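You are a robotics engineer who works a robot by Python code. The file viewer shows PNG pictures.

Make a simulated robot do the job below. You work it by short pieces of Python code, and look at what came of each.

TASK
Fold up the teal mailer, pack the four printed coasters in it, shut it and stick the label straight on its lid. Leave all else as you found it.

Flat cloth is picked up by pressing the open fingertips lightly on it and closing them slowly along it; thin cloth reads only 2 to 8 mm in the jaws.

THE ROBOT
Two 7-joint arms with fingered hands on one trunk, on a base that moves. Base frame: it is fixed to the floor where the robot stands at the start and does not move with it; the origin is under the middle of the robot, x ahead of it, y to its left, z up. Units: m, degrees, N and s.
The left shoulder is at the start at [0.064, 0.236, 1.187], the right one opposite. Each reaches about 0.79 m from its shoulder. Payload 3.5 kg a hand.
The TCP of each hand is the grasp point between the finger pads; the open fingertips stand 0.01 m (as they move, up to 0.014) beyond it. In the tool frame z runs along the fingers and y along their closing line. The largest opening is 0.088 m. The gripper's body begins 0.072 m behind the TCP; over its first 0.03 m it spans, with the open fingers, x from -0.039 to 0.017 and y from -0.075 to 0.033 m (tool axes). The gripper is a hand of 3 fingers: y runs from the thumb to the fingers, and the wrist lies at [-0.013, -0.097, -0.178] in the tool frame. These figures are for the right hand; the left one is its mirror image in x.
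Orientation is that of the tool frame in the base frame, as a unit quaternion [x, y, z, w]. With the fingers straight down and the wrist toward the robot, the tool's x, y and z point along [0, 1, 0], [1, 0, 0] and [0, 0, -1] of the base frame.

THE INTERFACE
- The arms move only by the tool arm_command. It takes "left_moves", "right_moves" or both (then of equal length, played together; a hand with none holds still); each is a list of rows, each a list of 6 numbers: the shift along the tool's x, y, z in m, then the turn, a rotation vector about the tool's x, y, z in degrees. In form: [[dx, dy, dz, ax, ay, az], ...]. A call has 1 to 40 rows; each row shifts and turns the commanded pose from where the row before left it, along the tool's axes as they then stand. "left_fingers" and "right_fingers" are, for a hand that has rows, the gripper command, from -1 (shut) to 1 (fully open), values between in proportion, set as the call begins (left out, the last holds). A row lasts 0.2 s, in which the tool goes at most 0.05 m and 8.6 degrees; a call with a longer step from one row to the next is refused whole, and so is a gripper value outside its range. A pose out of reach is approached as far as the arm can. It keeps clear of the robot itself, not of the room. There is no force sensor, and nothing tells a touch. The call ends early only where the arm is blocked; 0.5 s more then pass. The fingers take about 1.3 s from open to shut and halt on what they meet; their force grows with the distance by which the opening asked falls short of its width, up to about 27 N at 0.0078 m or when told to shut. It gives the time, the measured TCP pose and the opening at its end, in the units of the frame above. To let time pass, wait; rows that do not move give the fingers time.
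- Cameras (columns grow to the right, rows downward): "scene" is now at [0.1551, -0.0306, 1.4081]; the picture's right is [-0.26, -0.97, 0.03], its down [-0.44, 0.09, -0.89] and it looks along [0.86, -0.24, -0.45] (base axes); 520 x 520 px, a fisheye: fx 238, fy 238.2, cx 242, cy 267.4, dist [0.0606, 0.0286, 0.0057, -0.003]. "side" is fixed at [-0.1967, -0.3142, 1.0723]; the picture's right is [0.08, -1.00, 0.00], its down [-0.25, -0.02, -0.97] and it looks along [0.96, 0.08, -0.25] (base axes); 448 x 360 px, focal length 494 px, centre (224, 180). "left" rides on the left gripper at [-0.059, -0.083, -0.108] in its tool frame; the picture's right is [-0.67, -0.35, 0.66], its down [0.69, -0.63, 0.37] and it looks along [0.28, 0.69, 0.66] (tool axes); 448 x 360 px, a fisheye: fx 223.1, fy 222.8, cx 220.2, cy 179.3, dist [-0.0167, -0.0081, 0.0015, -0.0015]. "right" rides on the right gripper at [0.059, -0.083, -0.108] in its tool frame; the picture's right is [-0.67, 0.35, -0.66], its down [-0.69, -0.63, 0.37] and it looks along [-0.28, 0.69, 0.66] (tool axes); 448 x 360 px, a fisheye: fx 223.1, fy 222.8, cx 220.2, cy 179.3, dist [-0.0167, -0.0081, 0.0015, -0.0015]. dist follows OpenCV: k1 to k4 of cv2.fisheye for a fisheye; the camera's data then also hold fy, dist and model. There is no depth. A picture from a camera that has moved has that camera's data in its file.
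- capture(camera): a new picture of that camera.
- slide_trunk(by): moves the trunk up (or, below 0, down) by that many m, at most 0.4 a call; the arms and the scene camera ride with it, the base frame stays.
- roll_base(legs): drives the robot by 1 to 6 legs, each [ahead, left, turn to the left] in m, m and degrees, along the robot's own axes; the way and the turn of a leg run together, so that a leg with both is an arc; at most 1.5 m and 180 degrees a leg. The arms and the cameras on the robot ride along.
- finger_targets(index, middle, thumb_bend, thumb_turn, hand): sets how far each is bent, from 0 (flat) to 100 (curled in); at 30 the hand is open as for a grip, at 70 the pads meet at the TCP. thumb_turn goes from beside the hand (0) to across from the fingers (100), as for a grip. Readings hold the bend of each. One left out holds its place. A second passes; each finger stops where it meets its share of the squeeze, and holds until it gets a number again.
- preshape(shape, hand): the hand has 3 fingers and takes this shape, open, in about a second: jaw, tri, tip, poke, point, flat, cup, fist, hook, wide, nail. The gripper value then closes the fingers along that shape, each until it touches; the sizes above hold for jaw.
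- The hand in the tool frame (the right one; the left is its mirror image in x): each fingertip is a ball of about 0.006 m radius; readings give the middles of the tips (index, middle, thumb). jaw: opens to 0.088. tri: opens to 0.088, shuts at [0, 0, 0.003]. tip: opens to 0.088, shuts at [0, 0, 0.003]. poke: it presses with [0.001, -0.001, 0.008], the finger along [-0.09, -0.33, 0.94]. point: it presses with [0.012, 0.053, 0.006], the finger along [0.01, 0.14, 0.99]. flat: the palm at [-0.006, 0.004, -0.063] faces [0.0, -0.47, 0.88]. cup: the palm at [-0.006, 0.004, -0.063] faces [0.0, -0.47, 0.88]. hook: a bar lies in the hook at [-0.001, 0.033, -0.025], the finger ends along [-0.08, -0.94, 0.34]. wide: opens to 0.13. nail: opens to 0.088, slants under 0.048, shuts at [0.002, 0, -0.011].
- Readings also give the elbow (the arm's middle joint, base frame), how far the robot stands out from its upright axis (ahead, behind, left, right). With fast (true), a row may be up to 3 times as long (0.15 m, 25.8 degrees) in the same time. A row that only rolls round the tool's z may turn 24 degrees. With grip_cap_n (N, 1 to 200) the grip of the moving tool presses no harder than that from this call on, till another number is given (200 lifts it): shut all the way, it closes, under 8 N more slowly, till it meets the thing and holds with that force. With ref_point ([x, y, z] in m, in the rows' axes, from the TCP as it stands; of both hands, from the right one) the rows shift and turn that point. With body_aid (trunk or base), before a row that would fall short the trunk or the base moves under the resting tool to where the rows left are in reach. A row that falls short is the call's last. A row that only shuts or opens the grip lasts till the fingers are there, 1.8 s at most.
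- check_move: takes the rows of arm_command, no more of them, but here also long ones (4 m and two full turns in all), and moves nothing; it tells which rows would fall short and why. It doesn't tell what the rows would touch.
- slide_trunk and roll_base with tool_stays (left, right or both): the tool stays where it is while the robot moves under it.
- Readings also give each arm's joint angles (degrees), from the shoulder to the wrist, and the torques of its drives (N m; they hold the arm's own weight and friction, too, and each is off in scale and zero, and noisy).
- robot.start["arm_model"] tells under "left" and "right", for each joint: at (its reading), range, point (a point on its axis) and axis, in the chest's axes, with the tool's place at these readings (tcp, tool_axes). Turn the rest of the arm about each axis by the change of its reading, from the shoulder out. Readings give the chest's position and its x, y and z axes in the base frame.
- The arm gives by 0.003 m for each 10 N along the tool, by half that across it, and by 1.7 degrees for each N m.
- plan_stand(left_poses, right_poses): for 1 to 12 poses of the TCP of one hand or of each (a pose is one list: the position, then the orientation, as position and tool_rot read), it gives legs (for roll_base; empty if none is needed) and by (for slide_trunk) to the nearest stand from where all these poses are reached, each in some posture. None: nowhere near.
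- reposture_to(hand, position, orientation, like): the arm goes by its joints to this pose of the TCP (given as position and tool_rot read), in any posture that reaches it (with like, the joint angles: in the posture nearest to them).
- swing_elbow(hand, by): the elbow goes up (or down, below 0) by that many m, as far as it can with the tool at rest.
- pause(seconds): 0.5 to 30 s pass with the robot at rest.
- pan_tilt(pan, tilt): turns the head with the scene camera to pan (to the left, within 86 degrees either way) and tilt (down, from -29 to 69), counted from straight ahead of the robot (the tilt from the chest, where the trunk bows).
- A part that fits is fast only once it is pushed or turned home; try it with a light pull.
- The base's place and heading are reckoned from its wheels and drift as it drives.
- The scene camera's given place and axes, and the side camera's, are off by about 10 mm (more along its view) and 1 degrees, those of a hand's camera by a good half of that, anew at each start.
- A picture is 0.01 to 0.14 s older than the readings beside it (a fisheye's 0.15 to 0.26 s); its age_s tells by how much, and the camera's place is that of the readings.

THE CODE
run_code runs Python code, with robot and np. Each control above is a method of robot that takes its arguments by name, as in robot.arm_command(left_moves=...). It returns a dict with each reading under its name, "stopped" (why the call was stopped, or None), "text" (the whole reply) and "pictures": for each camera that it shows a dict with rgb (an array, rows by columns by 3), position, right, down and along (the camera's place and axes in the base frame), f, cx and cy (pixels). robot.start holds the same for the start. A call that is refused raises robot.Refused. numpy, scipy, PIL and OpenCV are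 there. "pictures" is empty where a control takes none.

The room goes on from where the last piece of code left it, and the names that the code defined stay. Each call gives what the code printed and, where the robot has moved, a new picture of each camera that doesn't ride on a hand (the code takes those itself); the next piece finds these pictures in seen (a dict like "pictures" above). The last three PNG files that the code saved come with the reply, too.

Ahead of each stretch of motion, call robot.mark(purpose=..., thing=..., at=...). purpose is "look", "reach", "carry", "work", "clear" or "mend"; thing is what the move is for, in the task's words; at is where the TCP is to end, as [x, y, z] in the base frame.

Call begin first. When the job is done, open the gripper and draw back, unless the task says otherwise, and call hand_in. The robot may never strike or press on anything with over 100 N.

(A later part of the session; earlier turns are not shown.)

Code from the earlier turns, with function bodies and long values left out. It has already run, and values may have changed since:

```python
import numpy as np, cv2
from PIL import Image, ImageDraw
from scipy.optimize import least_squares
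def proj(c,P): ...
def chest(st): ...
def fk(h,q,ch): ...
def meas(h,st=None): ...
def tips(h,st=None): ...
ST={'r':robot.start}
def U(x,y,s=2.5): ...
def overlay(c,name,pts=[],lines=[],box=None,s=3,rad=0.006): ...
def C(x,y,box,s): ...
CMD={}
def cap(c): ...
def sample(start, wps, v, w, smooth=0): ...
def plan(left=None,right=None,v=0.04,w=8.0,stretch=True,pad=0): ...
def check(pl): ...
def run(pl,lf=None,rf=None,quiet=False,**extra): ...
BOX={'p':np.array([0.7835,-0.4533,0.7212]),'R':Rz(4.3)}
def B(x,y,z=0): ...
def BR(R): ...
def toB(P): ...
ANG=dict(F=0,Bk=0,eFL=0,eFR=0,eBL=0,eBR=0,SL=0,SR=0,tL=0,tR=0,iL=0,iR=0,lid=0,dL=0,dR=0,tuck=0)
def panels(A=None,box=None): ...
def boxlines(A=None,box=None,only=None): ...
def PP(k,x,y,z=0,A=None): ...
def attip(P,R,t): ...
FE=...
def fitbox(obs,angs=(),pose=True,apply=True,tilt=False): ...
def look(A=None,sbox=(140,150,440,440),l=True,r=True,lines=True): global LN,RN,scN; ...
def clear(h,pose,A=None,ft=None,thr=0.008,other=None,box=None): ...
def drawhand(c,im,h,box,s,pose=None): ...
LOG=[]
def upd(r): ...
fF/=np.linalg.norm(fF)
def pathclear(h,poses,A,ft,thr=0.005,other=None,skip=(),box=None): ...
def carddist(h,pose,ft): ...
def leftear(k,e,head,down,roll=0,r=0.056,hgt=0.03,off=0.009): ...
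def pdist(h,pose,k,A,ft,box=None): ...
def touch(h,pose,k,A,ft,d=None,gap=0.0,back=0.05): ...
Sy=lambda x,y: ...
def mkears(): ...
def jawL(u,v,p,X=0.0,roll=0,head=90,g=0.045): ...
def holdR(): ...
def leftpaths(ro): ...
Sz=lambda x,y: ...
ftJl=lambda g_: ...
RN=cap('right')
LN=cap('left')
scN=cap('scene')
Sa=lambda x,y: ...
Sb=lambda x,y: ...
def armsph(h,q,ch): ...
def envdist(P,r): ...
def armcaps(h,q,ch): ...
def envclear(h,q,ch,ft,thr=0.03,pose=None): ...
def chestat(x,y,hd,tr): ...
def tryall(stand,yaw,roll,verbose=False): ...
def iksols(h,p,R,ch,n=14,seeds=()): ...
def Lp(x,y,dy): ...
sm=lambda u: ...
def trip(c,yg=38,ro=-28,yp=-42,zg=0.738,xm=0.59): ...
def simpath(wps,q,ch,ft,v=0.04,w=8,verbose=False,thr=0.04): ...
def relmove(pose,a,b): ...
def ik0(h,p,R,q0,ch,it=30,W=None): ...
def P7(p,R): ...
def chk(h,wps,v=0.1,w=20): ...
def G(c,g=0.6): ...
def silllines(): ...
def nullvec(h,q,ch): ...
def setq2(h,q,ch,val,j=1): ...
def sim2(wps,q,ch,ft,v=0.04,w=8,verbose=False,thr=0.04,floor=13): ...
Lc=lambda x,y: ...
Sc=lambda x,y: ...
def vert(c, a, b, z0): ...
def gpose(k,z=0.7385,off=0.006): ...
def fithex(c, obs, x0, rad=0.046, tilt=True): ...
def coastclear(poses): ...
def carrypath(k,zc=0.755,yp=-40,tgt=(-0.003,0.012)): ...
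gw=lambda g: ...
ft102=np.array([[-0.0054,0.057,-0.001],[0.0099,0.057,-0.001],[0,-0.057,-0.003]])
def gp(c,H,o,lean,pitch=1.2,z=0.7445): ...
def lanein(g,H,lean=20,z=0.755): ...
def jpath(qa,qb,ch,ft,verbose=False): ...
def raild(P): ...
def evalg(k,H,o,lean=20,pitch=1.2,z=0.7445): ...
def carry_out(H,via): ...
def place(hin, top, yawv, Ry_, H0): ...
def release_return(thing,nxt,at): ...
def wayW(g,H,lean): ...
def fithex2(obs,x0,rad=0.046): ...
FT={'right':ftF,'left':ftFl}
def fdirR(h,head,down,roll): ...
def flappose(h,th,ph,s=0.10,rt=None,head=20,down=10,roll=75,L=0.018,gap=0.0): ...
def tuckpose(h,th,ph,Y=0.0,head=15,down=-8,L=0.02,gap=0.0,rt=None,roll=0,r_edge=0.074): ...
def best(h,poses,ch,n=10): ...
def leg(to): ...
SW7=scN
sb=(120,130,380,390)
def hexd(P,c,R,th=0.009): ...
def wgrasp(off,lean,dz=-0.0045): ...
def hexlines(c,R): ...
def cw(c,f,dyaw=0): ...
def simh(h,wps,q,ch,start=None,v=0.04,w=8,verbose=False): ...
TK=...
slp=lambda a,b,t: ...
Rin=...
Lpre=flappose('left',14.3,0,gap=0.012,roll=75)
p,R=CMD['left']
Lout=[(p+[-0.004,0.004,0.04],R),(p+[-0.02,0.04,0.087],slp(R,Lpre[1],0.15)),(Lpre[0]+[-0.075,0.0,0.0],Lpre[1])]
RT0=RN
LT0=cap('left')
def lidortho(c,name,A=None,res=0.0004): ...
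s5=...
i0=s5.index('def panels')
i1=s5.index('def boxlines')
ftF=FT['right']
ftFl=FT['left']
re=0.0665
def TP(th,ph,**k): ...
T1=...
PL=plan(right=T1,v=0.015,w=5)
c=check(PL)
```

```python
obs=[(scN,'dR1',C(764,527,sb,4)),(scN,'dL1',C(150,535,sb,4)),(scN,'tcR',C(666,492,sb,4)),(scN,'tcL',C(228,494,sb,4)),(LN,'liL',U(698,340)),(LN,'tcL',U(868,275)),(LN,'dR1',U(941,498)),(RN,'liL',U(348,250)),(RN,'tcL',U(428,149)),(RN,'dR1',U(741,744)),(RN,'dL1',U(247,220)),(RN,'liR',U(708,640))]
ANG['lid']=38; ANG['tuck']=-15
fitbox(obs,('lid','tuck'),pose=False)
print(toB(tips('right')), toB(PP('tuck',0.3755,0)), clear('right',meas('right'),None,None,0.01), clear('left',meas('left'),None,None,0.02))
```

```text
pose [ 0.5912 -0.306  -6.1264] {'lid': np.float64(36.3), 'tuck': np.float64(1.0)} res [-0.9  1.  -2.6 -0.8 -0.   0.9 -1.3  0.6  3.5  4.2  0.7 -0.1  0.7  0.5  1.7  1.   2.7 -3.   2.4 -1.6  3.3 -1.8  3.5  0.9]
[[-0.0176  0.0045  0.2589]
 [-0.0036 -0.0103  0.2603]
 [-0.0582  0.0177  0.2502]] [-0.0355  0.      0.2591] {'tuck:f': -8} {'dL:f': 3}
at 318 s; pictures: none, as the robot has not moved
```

```python
for a in LOG[-3:]: print(a['time'],a['right_joint angles'],a['right_joint torques'])
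def wrench(h,a,P):
    q=np.array(a[h+'_joint angles']); p,R,pts,axs=fk(h,q,chest(a)); return np.cross(axs,P-pts)
print(wrench('right',LOG[-1],PP('tuck',0.3755,0)).round(3))
# gravity model from all logged free postures of the right arm
def gravfeat(h,a):
    q=np.array(a[h+'_joint angles']); p,R,pts,axs=fk(h,q,chest(a)); g=np.array([0,0,1.]); F=np.zeros((7,5))
    coms=[((pts[1]+pts[3])/2,3),((pts[3]+pts[5])/2,5),(pts[6],6),(p+R@[0,-0.06,-0.12],7),(p+R@[0.05*(1 if h=='right' else -1),-0.06,-0.12],7)]
    for k,(c,nj) in enumerate(coms): F[:nj,k]=(np.cross(axs,c-pts)@g)[:nj]
    return F
GM={}
for h in ('right','left'):
    Fs=np.array([gravfeat(h,a) for a in LOG[:-1]]); Ts=np.array([a[h+'_joint torques'] for a in LOG[:-1]]); GM[h]=[]
    for j in range(7):
        A_=np.c_[Fs[:,j,:],np.ones(len(Fs))]; s=least_squares(lambda x:np.r_[A_@x-Ts[:,j],1e-3*x],np.zeros(6),loss='soft_l1',f_scale=0.1 if j>3 else 0.5); GM[h].append(s.x)
    print(h,[round(float(np.median(np.abs(np.c_[Fs[:,j,:],np.ones(len(Fs))]@GM[h][j]-Ts[:,j]))),2) for j in range(7)])
def force(h,a,P):
    F=gravfeat(h,a); res=np.array(a[h+'_joint torques'])-np.array([np.r_[F[j],1]@GM[h][j] for j in range(7)]); w=1/np.array([1,1,.6,.6,.12,.12,.08])
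    return np.linalg.lstsq(wrench(h,a,P)*w[:,None],res*w,rcond=None)[0].round(1),res.round(2)
for a in LOG[-3:]: print(force('right',a,PP('tuck',0.3755,0)))
```

```text
314.6 [80.7, 40.8, -48.7, 118.9, 66.9, -109.0, 100.4] [11.41, 3.53, 4.65, 0.44, -0.6, -0.08, -0.01]
315.5 [80.7, 40.8, -48.7, 118.9, 66.9, -109.0, 100.4] [11.68, 3.59, 4.66, 0.35, -0.57, -0.13, 0.0]
317.7 [62.7, 37.9, -65.0, 136.8, 26.9, -113.8, 112.9] [6.85, 2.74, 2.17, 0.09, 0.71, -0.01, -0.03]
[[ 0.054  0.125  0.415]
 [ 0.164 -0.377 -0.044]
 [ 0.149 -0.132  0.366]
 [-0.299  0.153  0.19 ]
 [-0.028  0.052 -0.212]
 [-0.041  0.144 -0.06 ]
 [ 0.013 -0.044  0.02 ]]
right [0.3, 0.31, 0.21, 0.21, 0.07, 0.05, 0.02]
left [0.64, 0.62, 0.48, 0.46, 0.07, 0.13, 0.03]
(array([-3. , -2.5,  6.5]), array([ 0.67, -0.26,  3.62, -0.33, -0.15, -0.01, -0.02]))
(array([-3.2, -2.7,  6.6]), array([ 0.94, -0.2 ,  3.63, -0.43, -0.12, -0.06, -0.01]))
(array([ 9. ,  2.2, -3.7]), array([-0.62,  0.41, -1.27, -3.39,  0.59,  0.16, -0.06]))
at 318 s; pictures: none, as the robot has not moved
```

```python
def sub(L,n=8): return [(a+(b-a)*i/n,a+(b-a)*(i+1)/n) for a,b in L for i in range(n)]
bxx=(260,90,448,230)
overlay(G(LN,0.7),'a.png',tips('right'),sub(boxlines(only=['lid','tuck','dL','dR'])),bxx,6)
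im=Image.open('a.png'); drawhand(LN,im,'right',bxx,6).save('b.png')
overlay(G(RN,0.7),'c.png',tips('right'),sub(boxlines(only=['lid','tuck','dL','dR'])),(70,40,340,320),4)
```

```text
at 318 s; pictures: a.png, b.png, c.png
```

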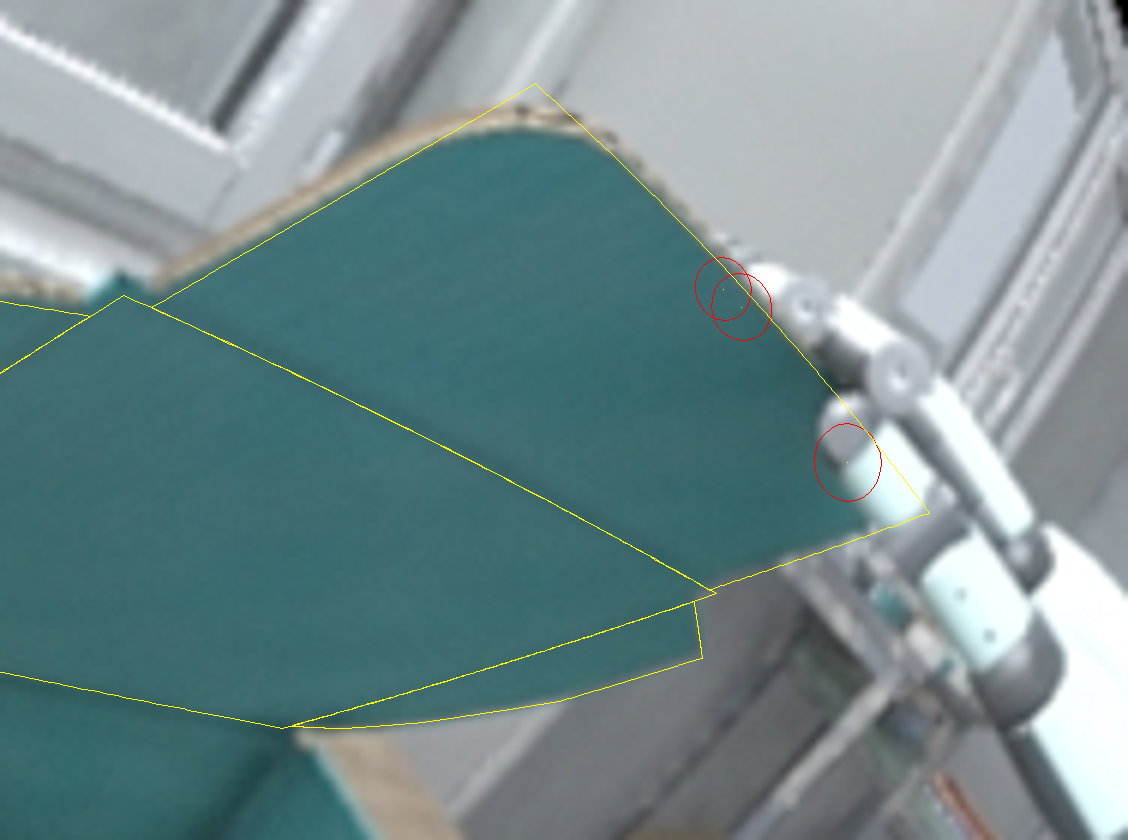

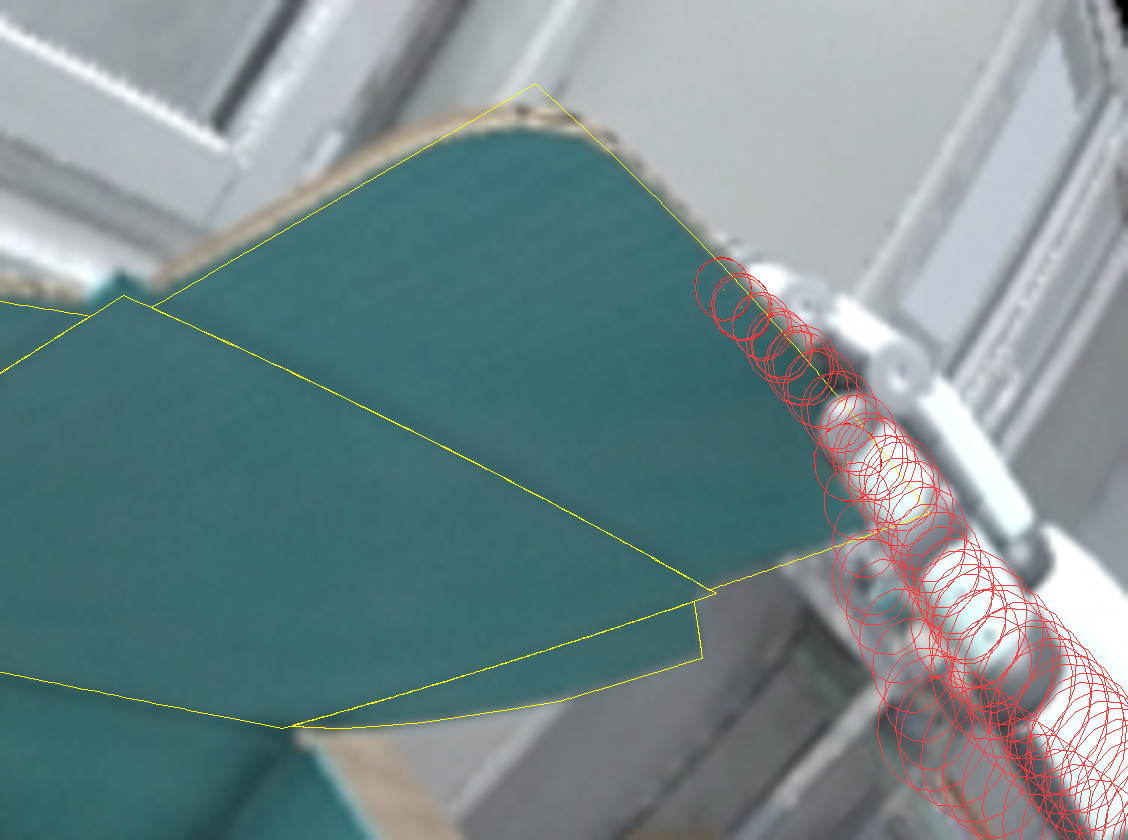

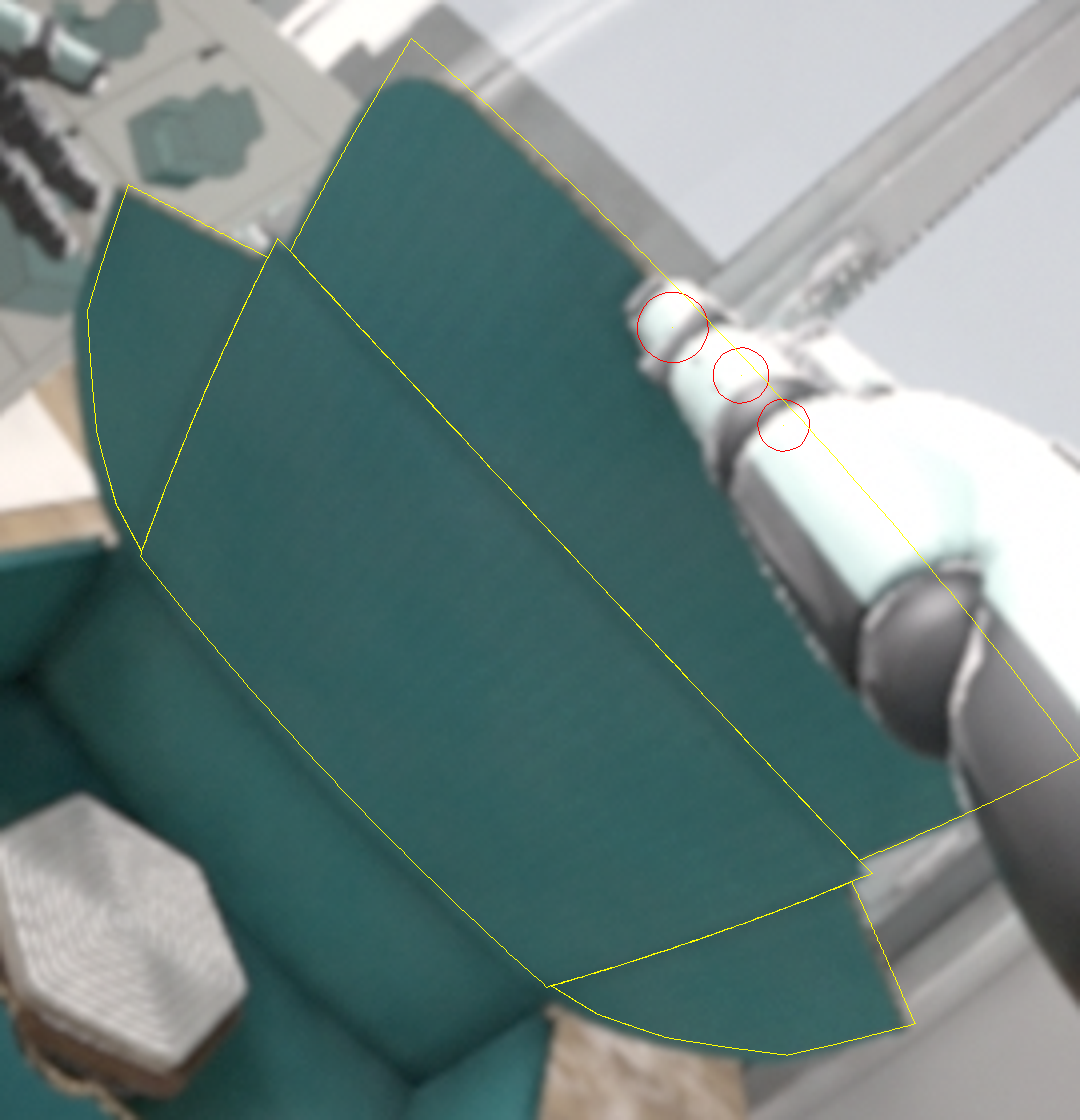

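```python
s6=open('lib6.py').read().replace("b=0.85*np.sqrt(max(0,(L/2)**2-(n/2)**2))","b=max(0.0115,0.85*np.sqrt(max(0,(L/2)**2-(n/2)**2)))")
exec(s6[:s6.index('def hand_spheres')])
ftD=np.array([[0.0098,0.0821,-0.0246],[-0.0082,0.0907,-0.0199],[0.0331,0.0483,-0.0392]])
print(clear('right',meas('right'),None,ftD,0.01), clear('right',CMD['right'],None,ftD,0.01))
def TP2(th,ph,down,L=0.022,head=15,Y=0.0,gap=-0.003,rt=None):
    A={'lid':th,'tuck':ph}; R=fdirR('right',head,down,0); d=R@fF; T=panels(A)[1]['tuck']; nout=-T[0][:,2]; tip=ftD[1]
    up=-(R@np.array([0,-fF[2],fF[1]]))
    if rt is None:
        pose=attip(PP('tuck',0.3755,Y-0.01,-0.0014,A)+d*L,R,tip); return touch('right',pose,'tuck',A,ftD,d=up,gap=gap,back=0.04) if gap>-0.0013 else (lambda p:(p[0]+up*gap,p[1]))(touch('right',pose,'tuck',A,ftD,d=up,gap=0,back=0.04))
    p=touch('right',attip(PP('tuck',0.309+rt,Y-0.01,-0.0014,A),R,tip),'tuck',A,ftD,d=nout,gap=0,back=0.04); return (p[0]+nout*gap,p[1])
def LS(th,gap=0.0,s=0.147,Y=0.005,head=38,down=-12):
    A={'lid':th}; R=fdirR('left',head,down,0); n=panels(A)[1]['lid'][0][:,2]
    return attip(PP('lid',0.1528+s,Y,0.0062+gap,A),R,ftFl[1])
SQ=[(36,1,8,0.026,None),(31,14,12,0.023,None),(26,30,12,0.021,None),(22,48,10,0.02,None),(20,70,8,None,0.048),(20,88,8,None,0.048)]
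RP=[TP2(th,ph,dn,L or 0,rt=rt) for th,ph,dn,L,rt in SQ]; LP=[LS(th) for th,*_ in SQ]
for (th,ph,*_),a,b in zip(SQ,RP,LP):
    A={'lid':th,'tuck':ph}; T_=panels(A)[1]['tuck']; print(th,ph,'R tips(r,n)',((((a[0]+ftD@a[1].T)-T_[1])@T_[0])[:2,[0,2]]-[0.309,0]).round(3).tolist(),clear('right',a,A,ftD,0.01,other=(b,ftFl)),clear('left',b,A,ftFl,0.01))
Lin=[(LP[0][0]+BR(np.array([-0.05,0.075,-0.012])),slp(CMD['left'][1],LP[0][1],0.7)),(LS(36,0.02)[0]+BR(np.array([-0.004,0.015,0])),LP[0][1]),LS(36,0.003)]
f,T=sample(CMD['left'],Lin,0.02,4); print(pathclear('left',[f(t) for t in np.arange(0,T+1)],None,ftFl,0.012,other=(CMD['right'],ftD)))
ch=chest(ST['r']); print(simh('left',Lin+LP,ST['r']['left_joint angles'],ch,CMD['left'])); print(simh('right',RP,ST['r']['right_joint angles'],ch,CMD['right']))
print(RP[0][0]-CMD['right'][0])
```

```text
{'tuck:f': -5} {'tuck:f': -7}
36 1 R tips(r,n) [[0.059, -0.01], [0.05, -0.021]] {'tuck:f': -3} {'lid:f': 0, 'tuck:f': 5}
31 14 R tips(r,n) [[0.061, -0.007], [0.05, -0.016]] {'tuck:f': -3} {'lid:f': 0, 'tuck:f': 5}
26 30 R tips(r,n) [[0.062, -0.006], [0.05, -0.013]] {'tuck:f': -3} {'lid:f': 0, 'tuck:f': 5}
22 48 R tips(r,n) [[0.062, -0.006], [0.049, -0.01]] {'tuck:f': -3} {'lid:f': 0, 'tuck:f': 5}
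20 70 R tips(r,n) [[0.062, -0.006], [0.048, -0.005]] {'tuck:f': -3, 'other:f-f': 13} {'lid:f': 0, 'tuck:f': 0}
20 88 R tips(r,n) [[0.061, -0.01], [0.048, -0.005]] {'tuck:f': -3, 'other:f-th': 3} {'lid:f': 0, 'tuck:f': -9, 'tuck:th': -3, 'tuck:palm': -5}
{'dL:f': (0, 1), 'lid:f': (3, 21), 'tuck:f': (6, 22)}
(10, 7, array([[ 19.4329,  68.2296, -27.7881, 125.851 ,  44.654 , -15.473 ,  96.3529],
       [ 18.4742,  66.1623, -27.3141, 127.3381,  39.6674, -18.3997,  93.2133],
       [ 17.7377,  64.2483, -27.396 , 128.8261,  34.6986, -21.1112,  89.9114],
       [ 17.1631,  62.4464, -27.9623, 130.2779,  29.7282, -23.651 ,  86.4447],
       [ 16.7121,  60.7273, -28.9678, 131.655 ,  24.7347, -26.0396,  82.8116],
       [ 16.358 ,  59.0695, -30.3779, 132.918 ,  19.697 , -28.2825,  79.013 ],
       [ 16.0805,  57.4574, -32.1602, 134.0271,  14.5956, -30.3748,  75.0539],
       [ 20.0851,  54.4339, -35.9156, 133.6942,  11.5136, -35.0019,  71.4538],
       [ 24.6462,  51.1565, -39.9241, 132.6476,   8.8671, -39.5461,  67.7138],
       [ 29.0165,  47.8891, -43.8082, 131.0861,   6.2887, -43.4933,  63.8212],
       [ 35.6579,  45.0266, -45.4124, 127.3978,   9.6397, -46.3411,  62.9795],
       [ 42.1753,  45.9343, -45.1651, 122.6888,  15.0085, -44.7983,  62.5058]]))
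(7, 17, array([[  63.0465,   35.0096,  -57.5091,  136.7884,   43.307 , -120.8884,  111.5254],
       [  63.6491,   30.7697,  -50.3976,  136.5676,   60.4858, -132.6102,  114.1287],
       [  63.7589,   30.673 ,  -48.981 ,  135.2132,   64.4087, -133.1743,  113.955 ],
       [  59.5473,   33.8784,  -55.2408,  135.2314,   50.0483, -122.2222,  109.8857]]))
[-0.0246  0.0041  0.0221]
at 318 s; pictures: none, as the robot has not moved
```

```python
SQ=[(36,1,2,0.028,None,0.147),(31,14,10,0.024,None,0.147),(26,30,12,0.022,None,0.147),(22,48,10,0.021,None,0.145),(21,68,8,None,0.047,0.133)]
RP=[TP2(th,ph,dn,L or 0,rt=rt)+(0.012,) for th,ph,dn,L,rt,s in SQ]; LP=[LS(th,s=s,down=-20,gap=-0.001) for th,ph,dn,L,rt,s in SQ]
for (th,ph,*_),a,b in zip(SQ,RP,LP):
    A={'lid':th,'tuck':ph}; print(th,ph,clear('right',a[:2],A,ftD,0.01,other=(b,ftFl)),clear('left',b,A,ftFl,0.012))
Lin=[(CMD['left'][0]+BR(np.array([-0.025,0.0,0.002])),slp(CMD['left'][1],LP[0][1],0.15)),(LP[0][0]+BR(np.array([-0.05,0.075,-0.015])),slp(CMD['left'][1],LP[0][1],0.75)),(LS(36,0.02,down=-20)[0]+BR(np.array([-0.004,0.015,0])),LP[0][1]),LS(36,0.002,down=-20)+(0.015,)]
PLa=plan(left=Lin,v=0.035,w=8); print(pathclear('left',PLa['left'],None,ftFl,0.012,other=(CMD['right'],ftD)))
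mg,jm,Q=simh('left',Lin+LP,ST['r']['left_joint angles'],ch,CMD['left']); print(mg,jm,Q[-1].round(),min(fk('left',q,ch)[2][3][2] for q in Q))
c=check(PLa)
if 'every row is in reach' in c['text'].split('\n')[0] and mg>2:
    robot.mark(purpose='reach',thing='lid of the teal mailer',at=LP[0][0].tolist())
    run(PLa); print(toB(tips('left')))
    robot.mark(purpose='work',thing='tuck flap of the teal mailer',at=RP[-1][0].tolist())
    def dense(P,k):
        out=[]; 
        for a,b in zip(P[:-1],P[1:]): out+=[(a[0]+(b[0]-a[0])*(i+1)/k,slp(a[1],b[1],(i+1)/k)) for i in range(k)]
        return out
    PLb={'left':dense([CMD['left']]+LP,2),'right':dense([CMD['right']]+RP,2)}; c=check(PLb)
    if 'every row is in reach' in c['text'].split('\n')[0]:
        run(PLb); print(ST['r']['right_fingertips'],ST['r']['left_fingertips'])
        look(A={'lid':21,'tuck':68},sbox=sb)
```

```text
36 1 {'tuck:f': -3} {'lid:f': -1, 'tuck:f': 4}
31 14 {'tuck:f': -3} {'lid:f': -1, 'tuck:f': 4}
26 30 {'tuck:f': -3} {'lid:f': -1, 'tuck:f': 4}
22 48 {'tuck:f': -3} {'lid:f': -1, 'tuck:f': 6}
21 68 {'tuck:f': -3} {'lid:f': -1}
{'dL:f': (10, 0), 'lid:f': (2, 11), 'tuck:f': (5, 11)}
13 6 [ 34.  38. -41. 116.  -1. -30.  58.] 0.8379874786817025
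every row is in reach
left fingertips at the last pose, as now bent (base frame): [[0.572, -0.308, 0.912], [0.592, -0.3, 0.915], [0.529, -0.301, 0.9]]
left t=320.5 p [ 0.5508 -0.2738  0.8367] err mm [ 0.   0.7 -0.5] rot [ 0.1 -0.3  0.3] gap 0.0 bend [0.0, 2.0, 32.0, 0.0] q [26, 38, -41, 123, -5, -33, 58]
[[-0.0197 -0.0033  0.1893]
 [-0.001   0.005   0.1892]
 [-0.063  -0.0014  0.1774]]
every row is in reach
left fingertips at the last pose, as now bent (base frame): [[0.613, -0.313, 0.918], [0.632, -0.306, 0.918], [0.57, -0.305, 0.906]]
right fingertips at the last pose, as now bent (base frame): [[0.568, -0.3, 0.949], [0.581, -0.316, 0.95], [0.529, -0.281, 0.957]]
left t=323.0 p [ 0.5914 -0.2781  0.8433] err mm [0.  0.8 0.6] rot [ 0.1 -0.4  0. ] gap 0.0 bend [0.0, 0.0, 32.0, 0.0] q [33, 38, -40, 117, -1, -30, 57]
right t=323.0 p [ 0.5026 -0.3196  0.9061] err mm [-2.1 -0.4  4.1] rot [-0.2 -0.3  0.3] gap 0.0806 bend [3.0, 0.0, 70.0, 0.0] q [60, 32, -52, 137, 55, -128, 111]
[[0.0133, 0.0788, -0.0191], [-0.0088, 0.09, -0.0179], [0.0331, 0.0483, -0.0392]] [[-0.0096, 0.0811, -0.0216], [0.0107, 0.0933, -0.0236], [-0.0346, 0.0487, -0.0402]]
at 323 s; pictures: scene, side, a.png, b.png, c.png
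```

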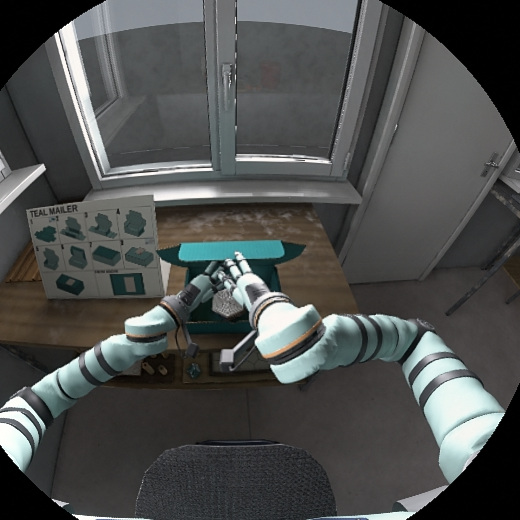

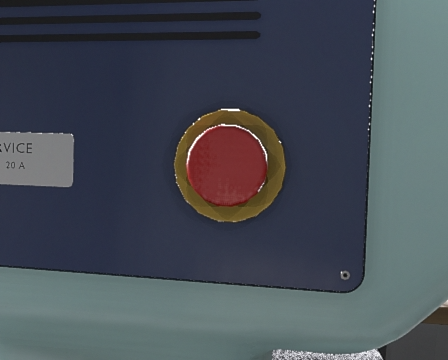

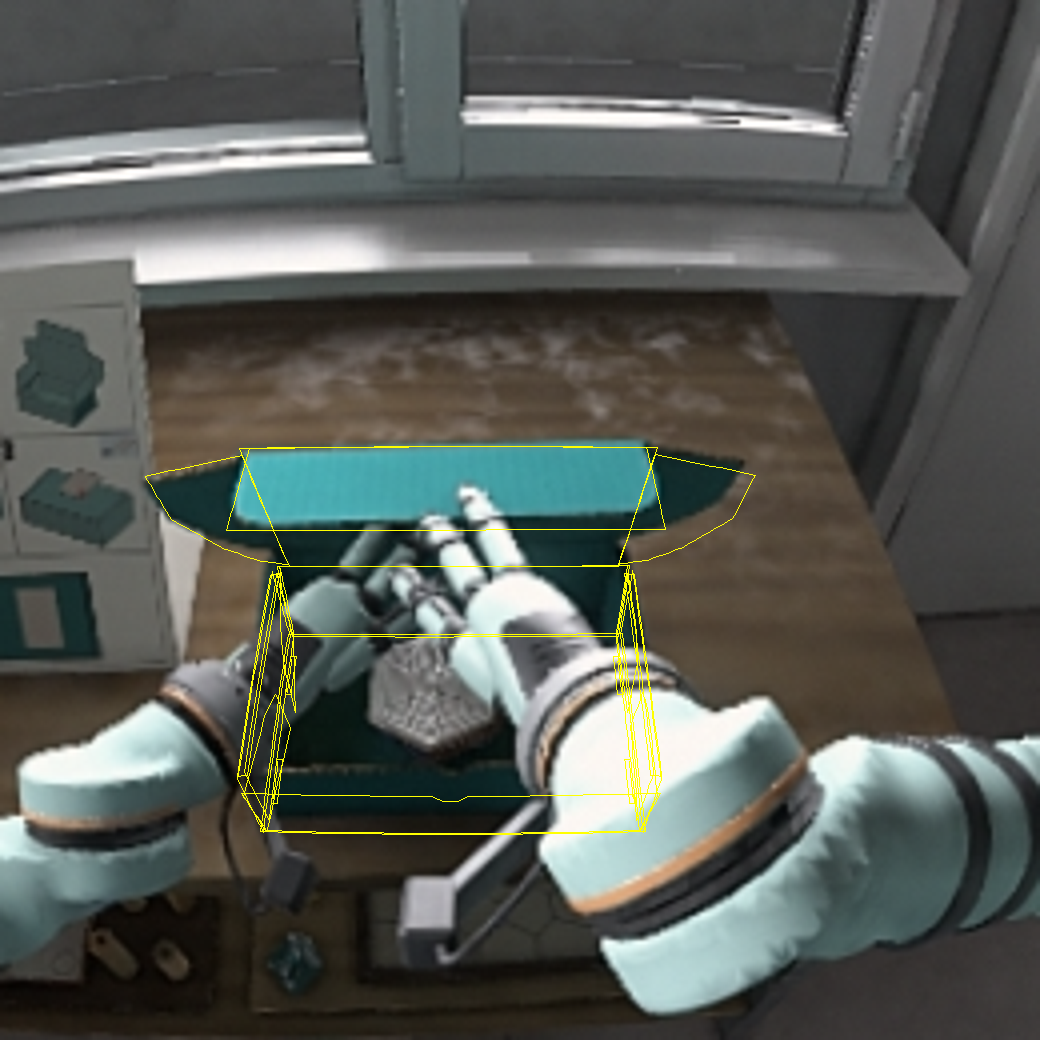

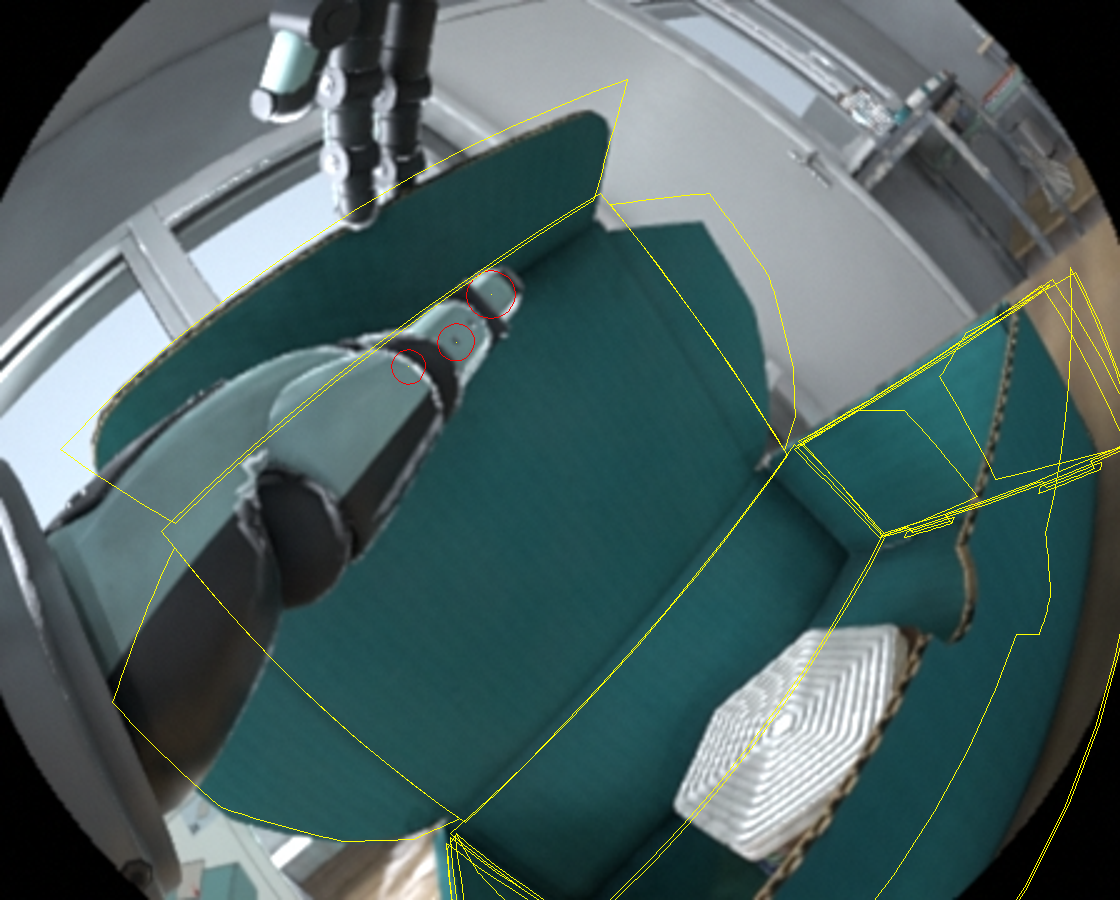

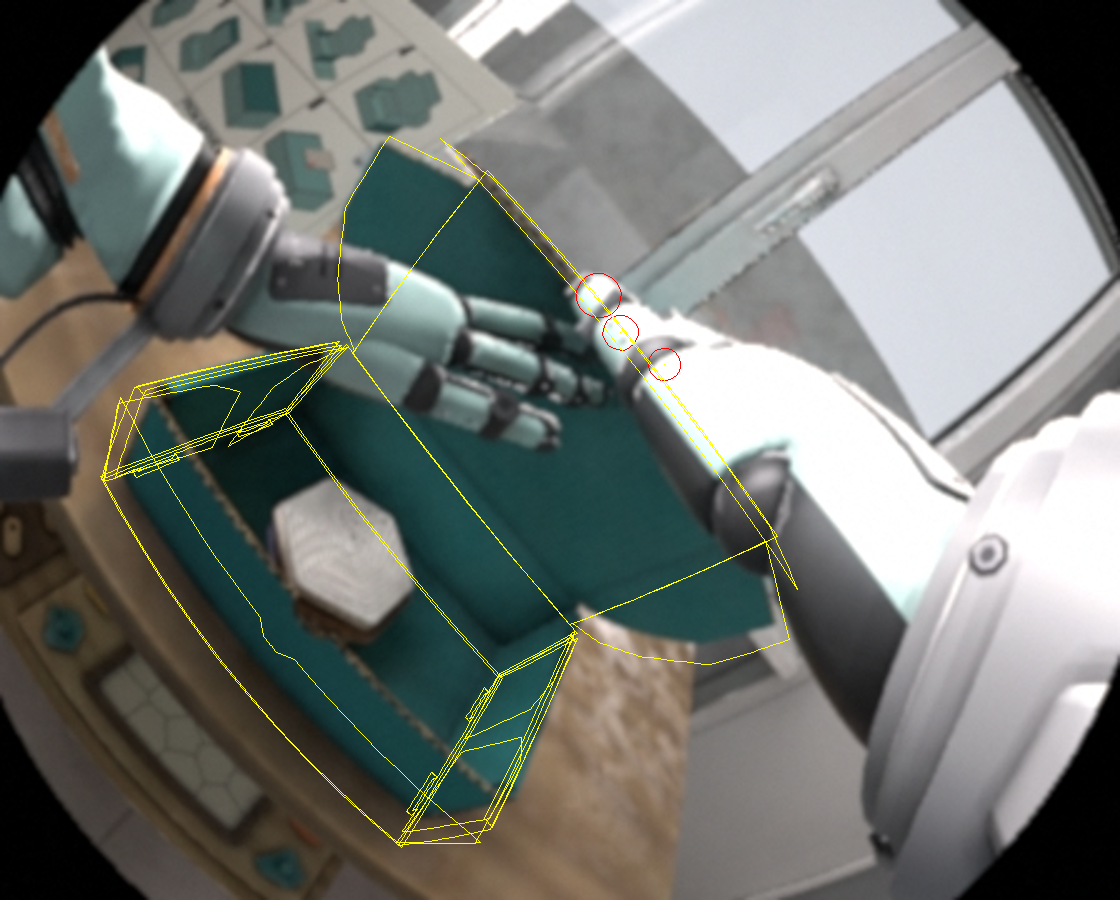

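```python
obs=[(scN,'dR1',C(744,461,sb,4)),(scN,'dL1',C(150,478,sb,4)),(scN,'liR',C(649,445,sb,4)),(scN,'liL',C(243,454,sb,4)),(LN,'dR1',U(703,223)),(LN,'liR',U(598,222)),(LN,'tcR',U(600,117)),(LN,'tcL',U(97,455)),(LN,'hR',U(760,468)),(LN,'FR',U(1017,314)),(LN,'notch',U(972,595)),
     (RN,'dR1',U(773,623)),(RN,'dL1',U(391,141)),(RN,'hR',U(578,605)),(RN,'FR',U(495,795)),(RN,'FL',U(160,403)),(RN,'bRn',U(432,813)),(RN,'bLn',U(125,462))]
ANG.update(lid=28,tuck=60); BOX['p']=B(0.02,0.005)
fitbox(obs,('lid','tuck','F','Bk'))
print(toB(tips('right')),toB(tips('left')),toB(PP('tuck',0.3755,0)),toB(PP('tuck',0.309,0)),clear('right',meas('right'),None,None,0.01),clear('left',meas('left'),None,None,0.02))
overlay(G(LN,0.7),'a.png',tips('right'),sub(boxlines(only=['lid','tuck','dL','dR','F','base'])),None,2.5)
overlay(G(RN,0.7),'b.png',tips('left'),sub(boxlines(only=['lid','tuck','dL','dR','F','base'])),None,2.5)
```

```text
pose [ 0.6146 -0.3083 -3.6342] {'lid': np.float64(29.3), 'tuck': np.float64(56.6), 'F': np.float64(80.3), 'Bk': np.float64(84.3)} res [-0.1 -0.4 -0.8  0.2 -0.8 -1.1  0.5 -0.2 -0.8  0.2  0.1  0.6  4.9  0.6 -0.2 -2.1 -0.  -0.3  0.3 -4.9 -2.6  9.   1.4  0.2 -2.4  0.9  2.4  0.   4.7
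  3.8 -2.8 -2.6 -3.3  0.1  1.6  5.4]
[[-0.0485  0.0097  0.2291]
 [-0.0329 -0.0094  0.232 ]
 [-0.0876  0.0212  0.2373]] [[-0.0028 -0.0035  0.196 ]
 [ 0.0154  0.0076  0.2065]
 [-0.0459  0.0005  0.184 ]] [-0.0413  0.      0.2249] [0.0242 0.     0.2136] {'tuck:f': 0} {'lid:f': 4, 'tuck:f': 2}
at 323 s; pictures: a.png, b.png
```

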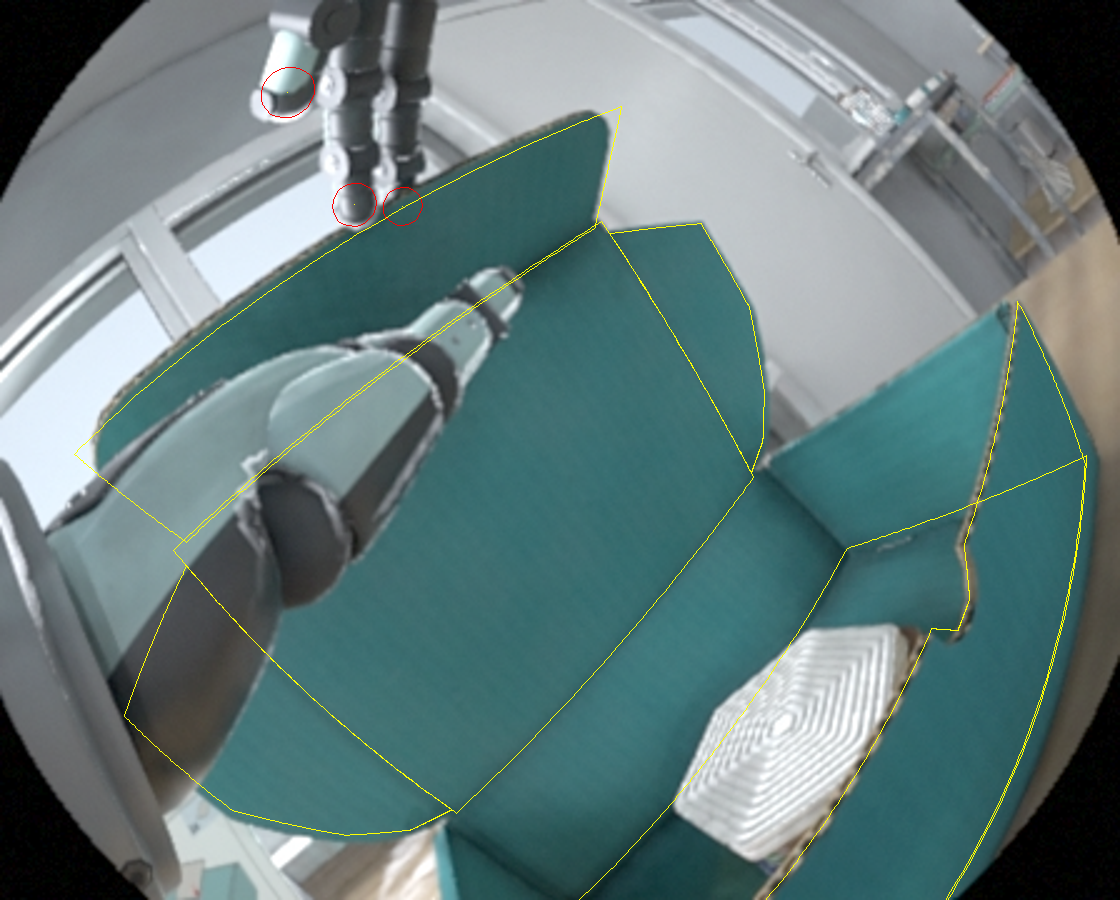

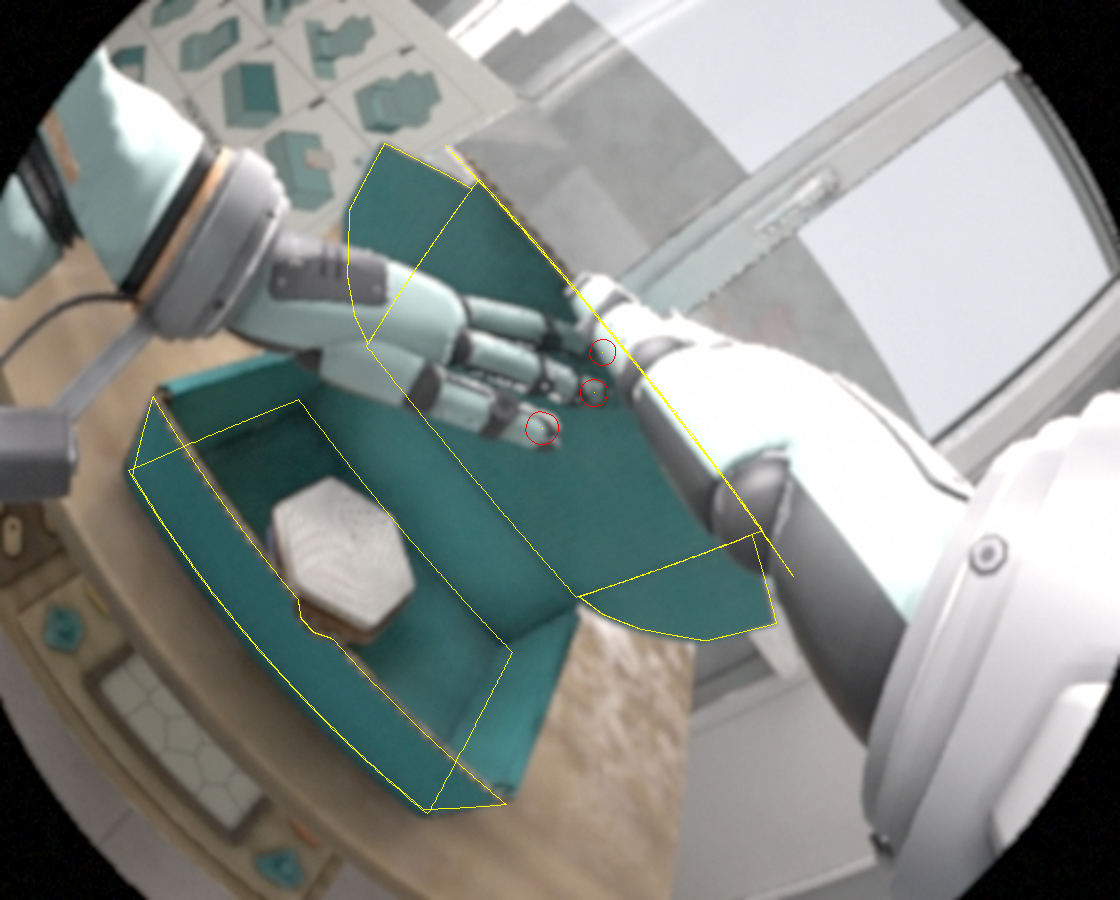

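```python
ftD2=np.array([[0.0115,0.079,-0.019],[-0.0088,0.090,-0.018],[0.0331,0.0483,-0.0392]]); ftD=ftD2
SQ=[(28,73,10,0.055,0.122,0.001),(27,90,12,0.054,0.10,0.004),(25,105,14,0.053,0.088,0.03),(24,119,16,0.053,0.088,0.06)]
RP=[TP2(th,ph,dn,rt=rt,head=12.5,gap=-0.004) for th,ph,dn,rt,s,gp_ in SQ]
LP=[LS(th,s=s,down=dn,gap=0.001,head=40.5,Y=0.008) for (th,ph,_,rt,s,gp_),dn in zip(SQ,(-17,-12,-8,-5))]
LP[2]=(LP[2][0]+BR(np.array([-0.02,0.025,0.003])),LP[2][1]); LP[3]=(LP[3][0]+BR(np.array([-0.045,0.075,0.01])),LP[3][1])
for (th,ph,*_),a,b in zip(SQ,RP,LP):
    A={'lid':th,'tuck':ph}; print(th,ph,toB(a[0]+a[1]@ftD[1]).round(3),clear('right',a[:2],A,ftD,0.008,other=(b,ftFl)),clear('left',b,A,ftFl,0.012))
PLb={'left':dense([CMD['left']]+LP,2),'right':dense([CMD['right']]+RP,2)}; c=check(PLb)
print(toB(CMD['right'][0]+CMD['right'][1]@ftD[1]))
```

```text
28 73 [-0.028 -0.01   0.215] {'tuck:f': -4} {'lid:f': 1}
27 90 [-0.021 -0.01   0.2  ] {'tuck:f': -4} {'lid:f': 1}
25 105 [-0.01  -0.01   0.192] {'tuck:f': -4} {}
24 119 [-0.    -0.01   0.183] {'tuck:f': -4} {'tuck:f': -6}
every row is in reach
left fingertips at the last pose, as now bent (base frame): [[0.607, -0.233, 0.885], [0.629, -0.225, 0.893], [0.563, -0.224, 0.883]]
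right fingertips at the last pose, as now bent (base frame): [[0.598, -0.3, 0.906], [0.612, -0.319, 0.907], [0.56, -0.284, 0.919]]
[-0.0306 -0.0095  0.2276]
at 323 s; pictures: scene, side
```

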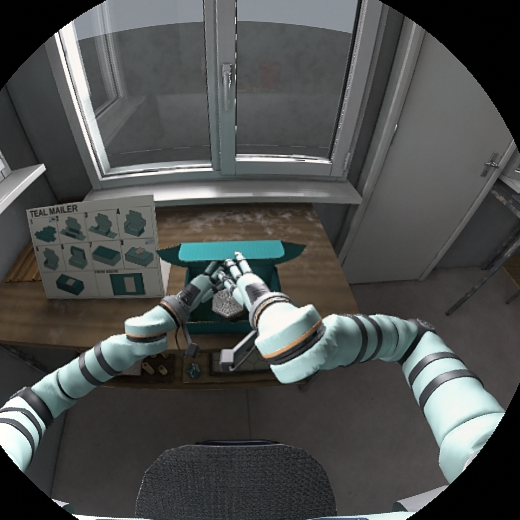

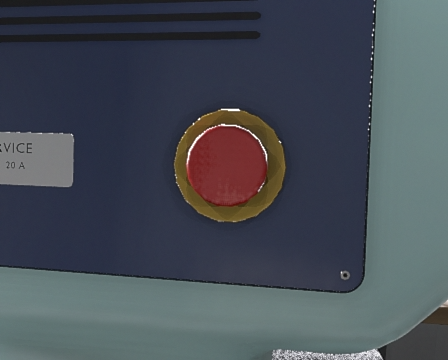

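```python
LP[2]=(LP[2][0]+BR(np.array([-0.015,0.01,-0.004])),LP[2][1]); LP[3]=(LP[3][0]+BR(np.array([-0.03,0.025,-0.012])),LP[3][1])
PLb={'left':dense([CMD['left']]+LP,2),'right':dense([CMD['right']]+RP,2)}
As=[{'lid':t,'tuck':p_} for t,p_ in [(28.5,65),(28,73),(27.5,82),(27,90),(26,98),(25,105),(24.5,112),(24,119)]]
print(pathclear('left',PLb['left'],lambda i:As[i],ftFl,0.012,other=lambda i:(PLb['right'][i],ftD))); c=check(PLb)
if 'every row is in reach' in c['text'].split('\n')[0]:
    run(PLb); print(ST['r']['right_fingertips'],toB(tips('right')))
    look(A={'lid':24,'tuck':119},sbox=sb)
```

```text
{'lid:f': (1, 1), 'tuck:f': (11, 6)}
every row is in reach
left fingertips at the last pose, as now bent (base frame): [[0.579, -0.206, 0.873], [0.601, -0.198, 0.881], [0.534, -0.197, 0.871]]
right fingertips at the last pose, as now bent (base frame): [[0.598, -0.3, 0.906], [0.612, -0.319, 0.907], [0.56, -0.284, 0.919]]
left t=325.3 p [ 0.5458 -0.1621  0.8108] err mm [ 1.5 -2.3 -0.1] rot [-0.2 -0.1  0.2] gap 0.0 bend [0.0, 0.0, 32.0, 0.0] q [26, 64, -40, 129, 13, -30, 61]
right t=325.3 p [ 0.527  -0.3233  0.8715] err mm [-2.  -0.8  2.7] rot [ 0.1 -0.8  0. ] gap 0.0004 bend [0.0, 3.0, 70.0, 0.0] q [60, 33, -52, 128, 57, -119, 105]
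[[0.0103, 0.0803, -0.0215], [-0.0085, 0.086, -0.0127], [0.0331, 0.0483, -0.0392]] [[-0.017   0.0055  0.1881]
 [-0.0055 -0.0112  0.1808]
 [-0.0562  0.0201  0.1983]]
at 325 s; pictures: scene, side, a.png, b.png, c.png
```

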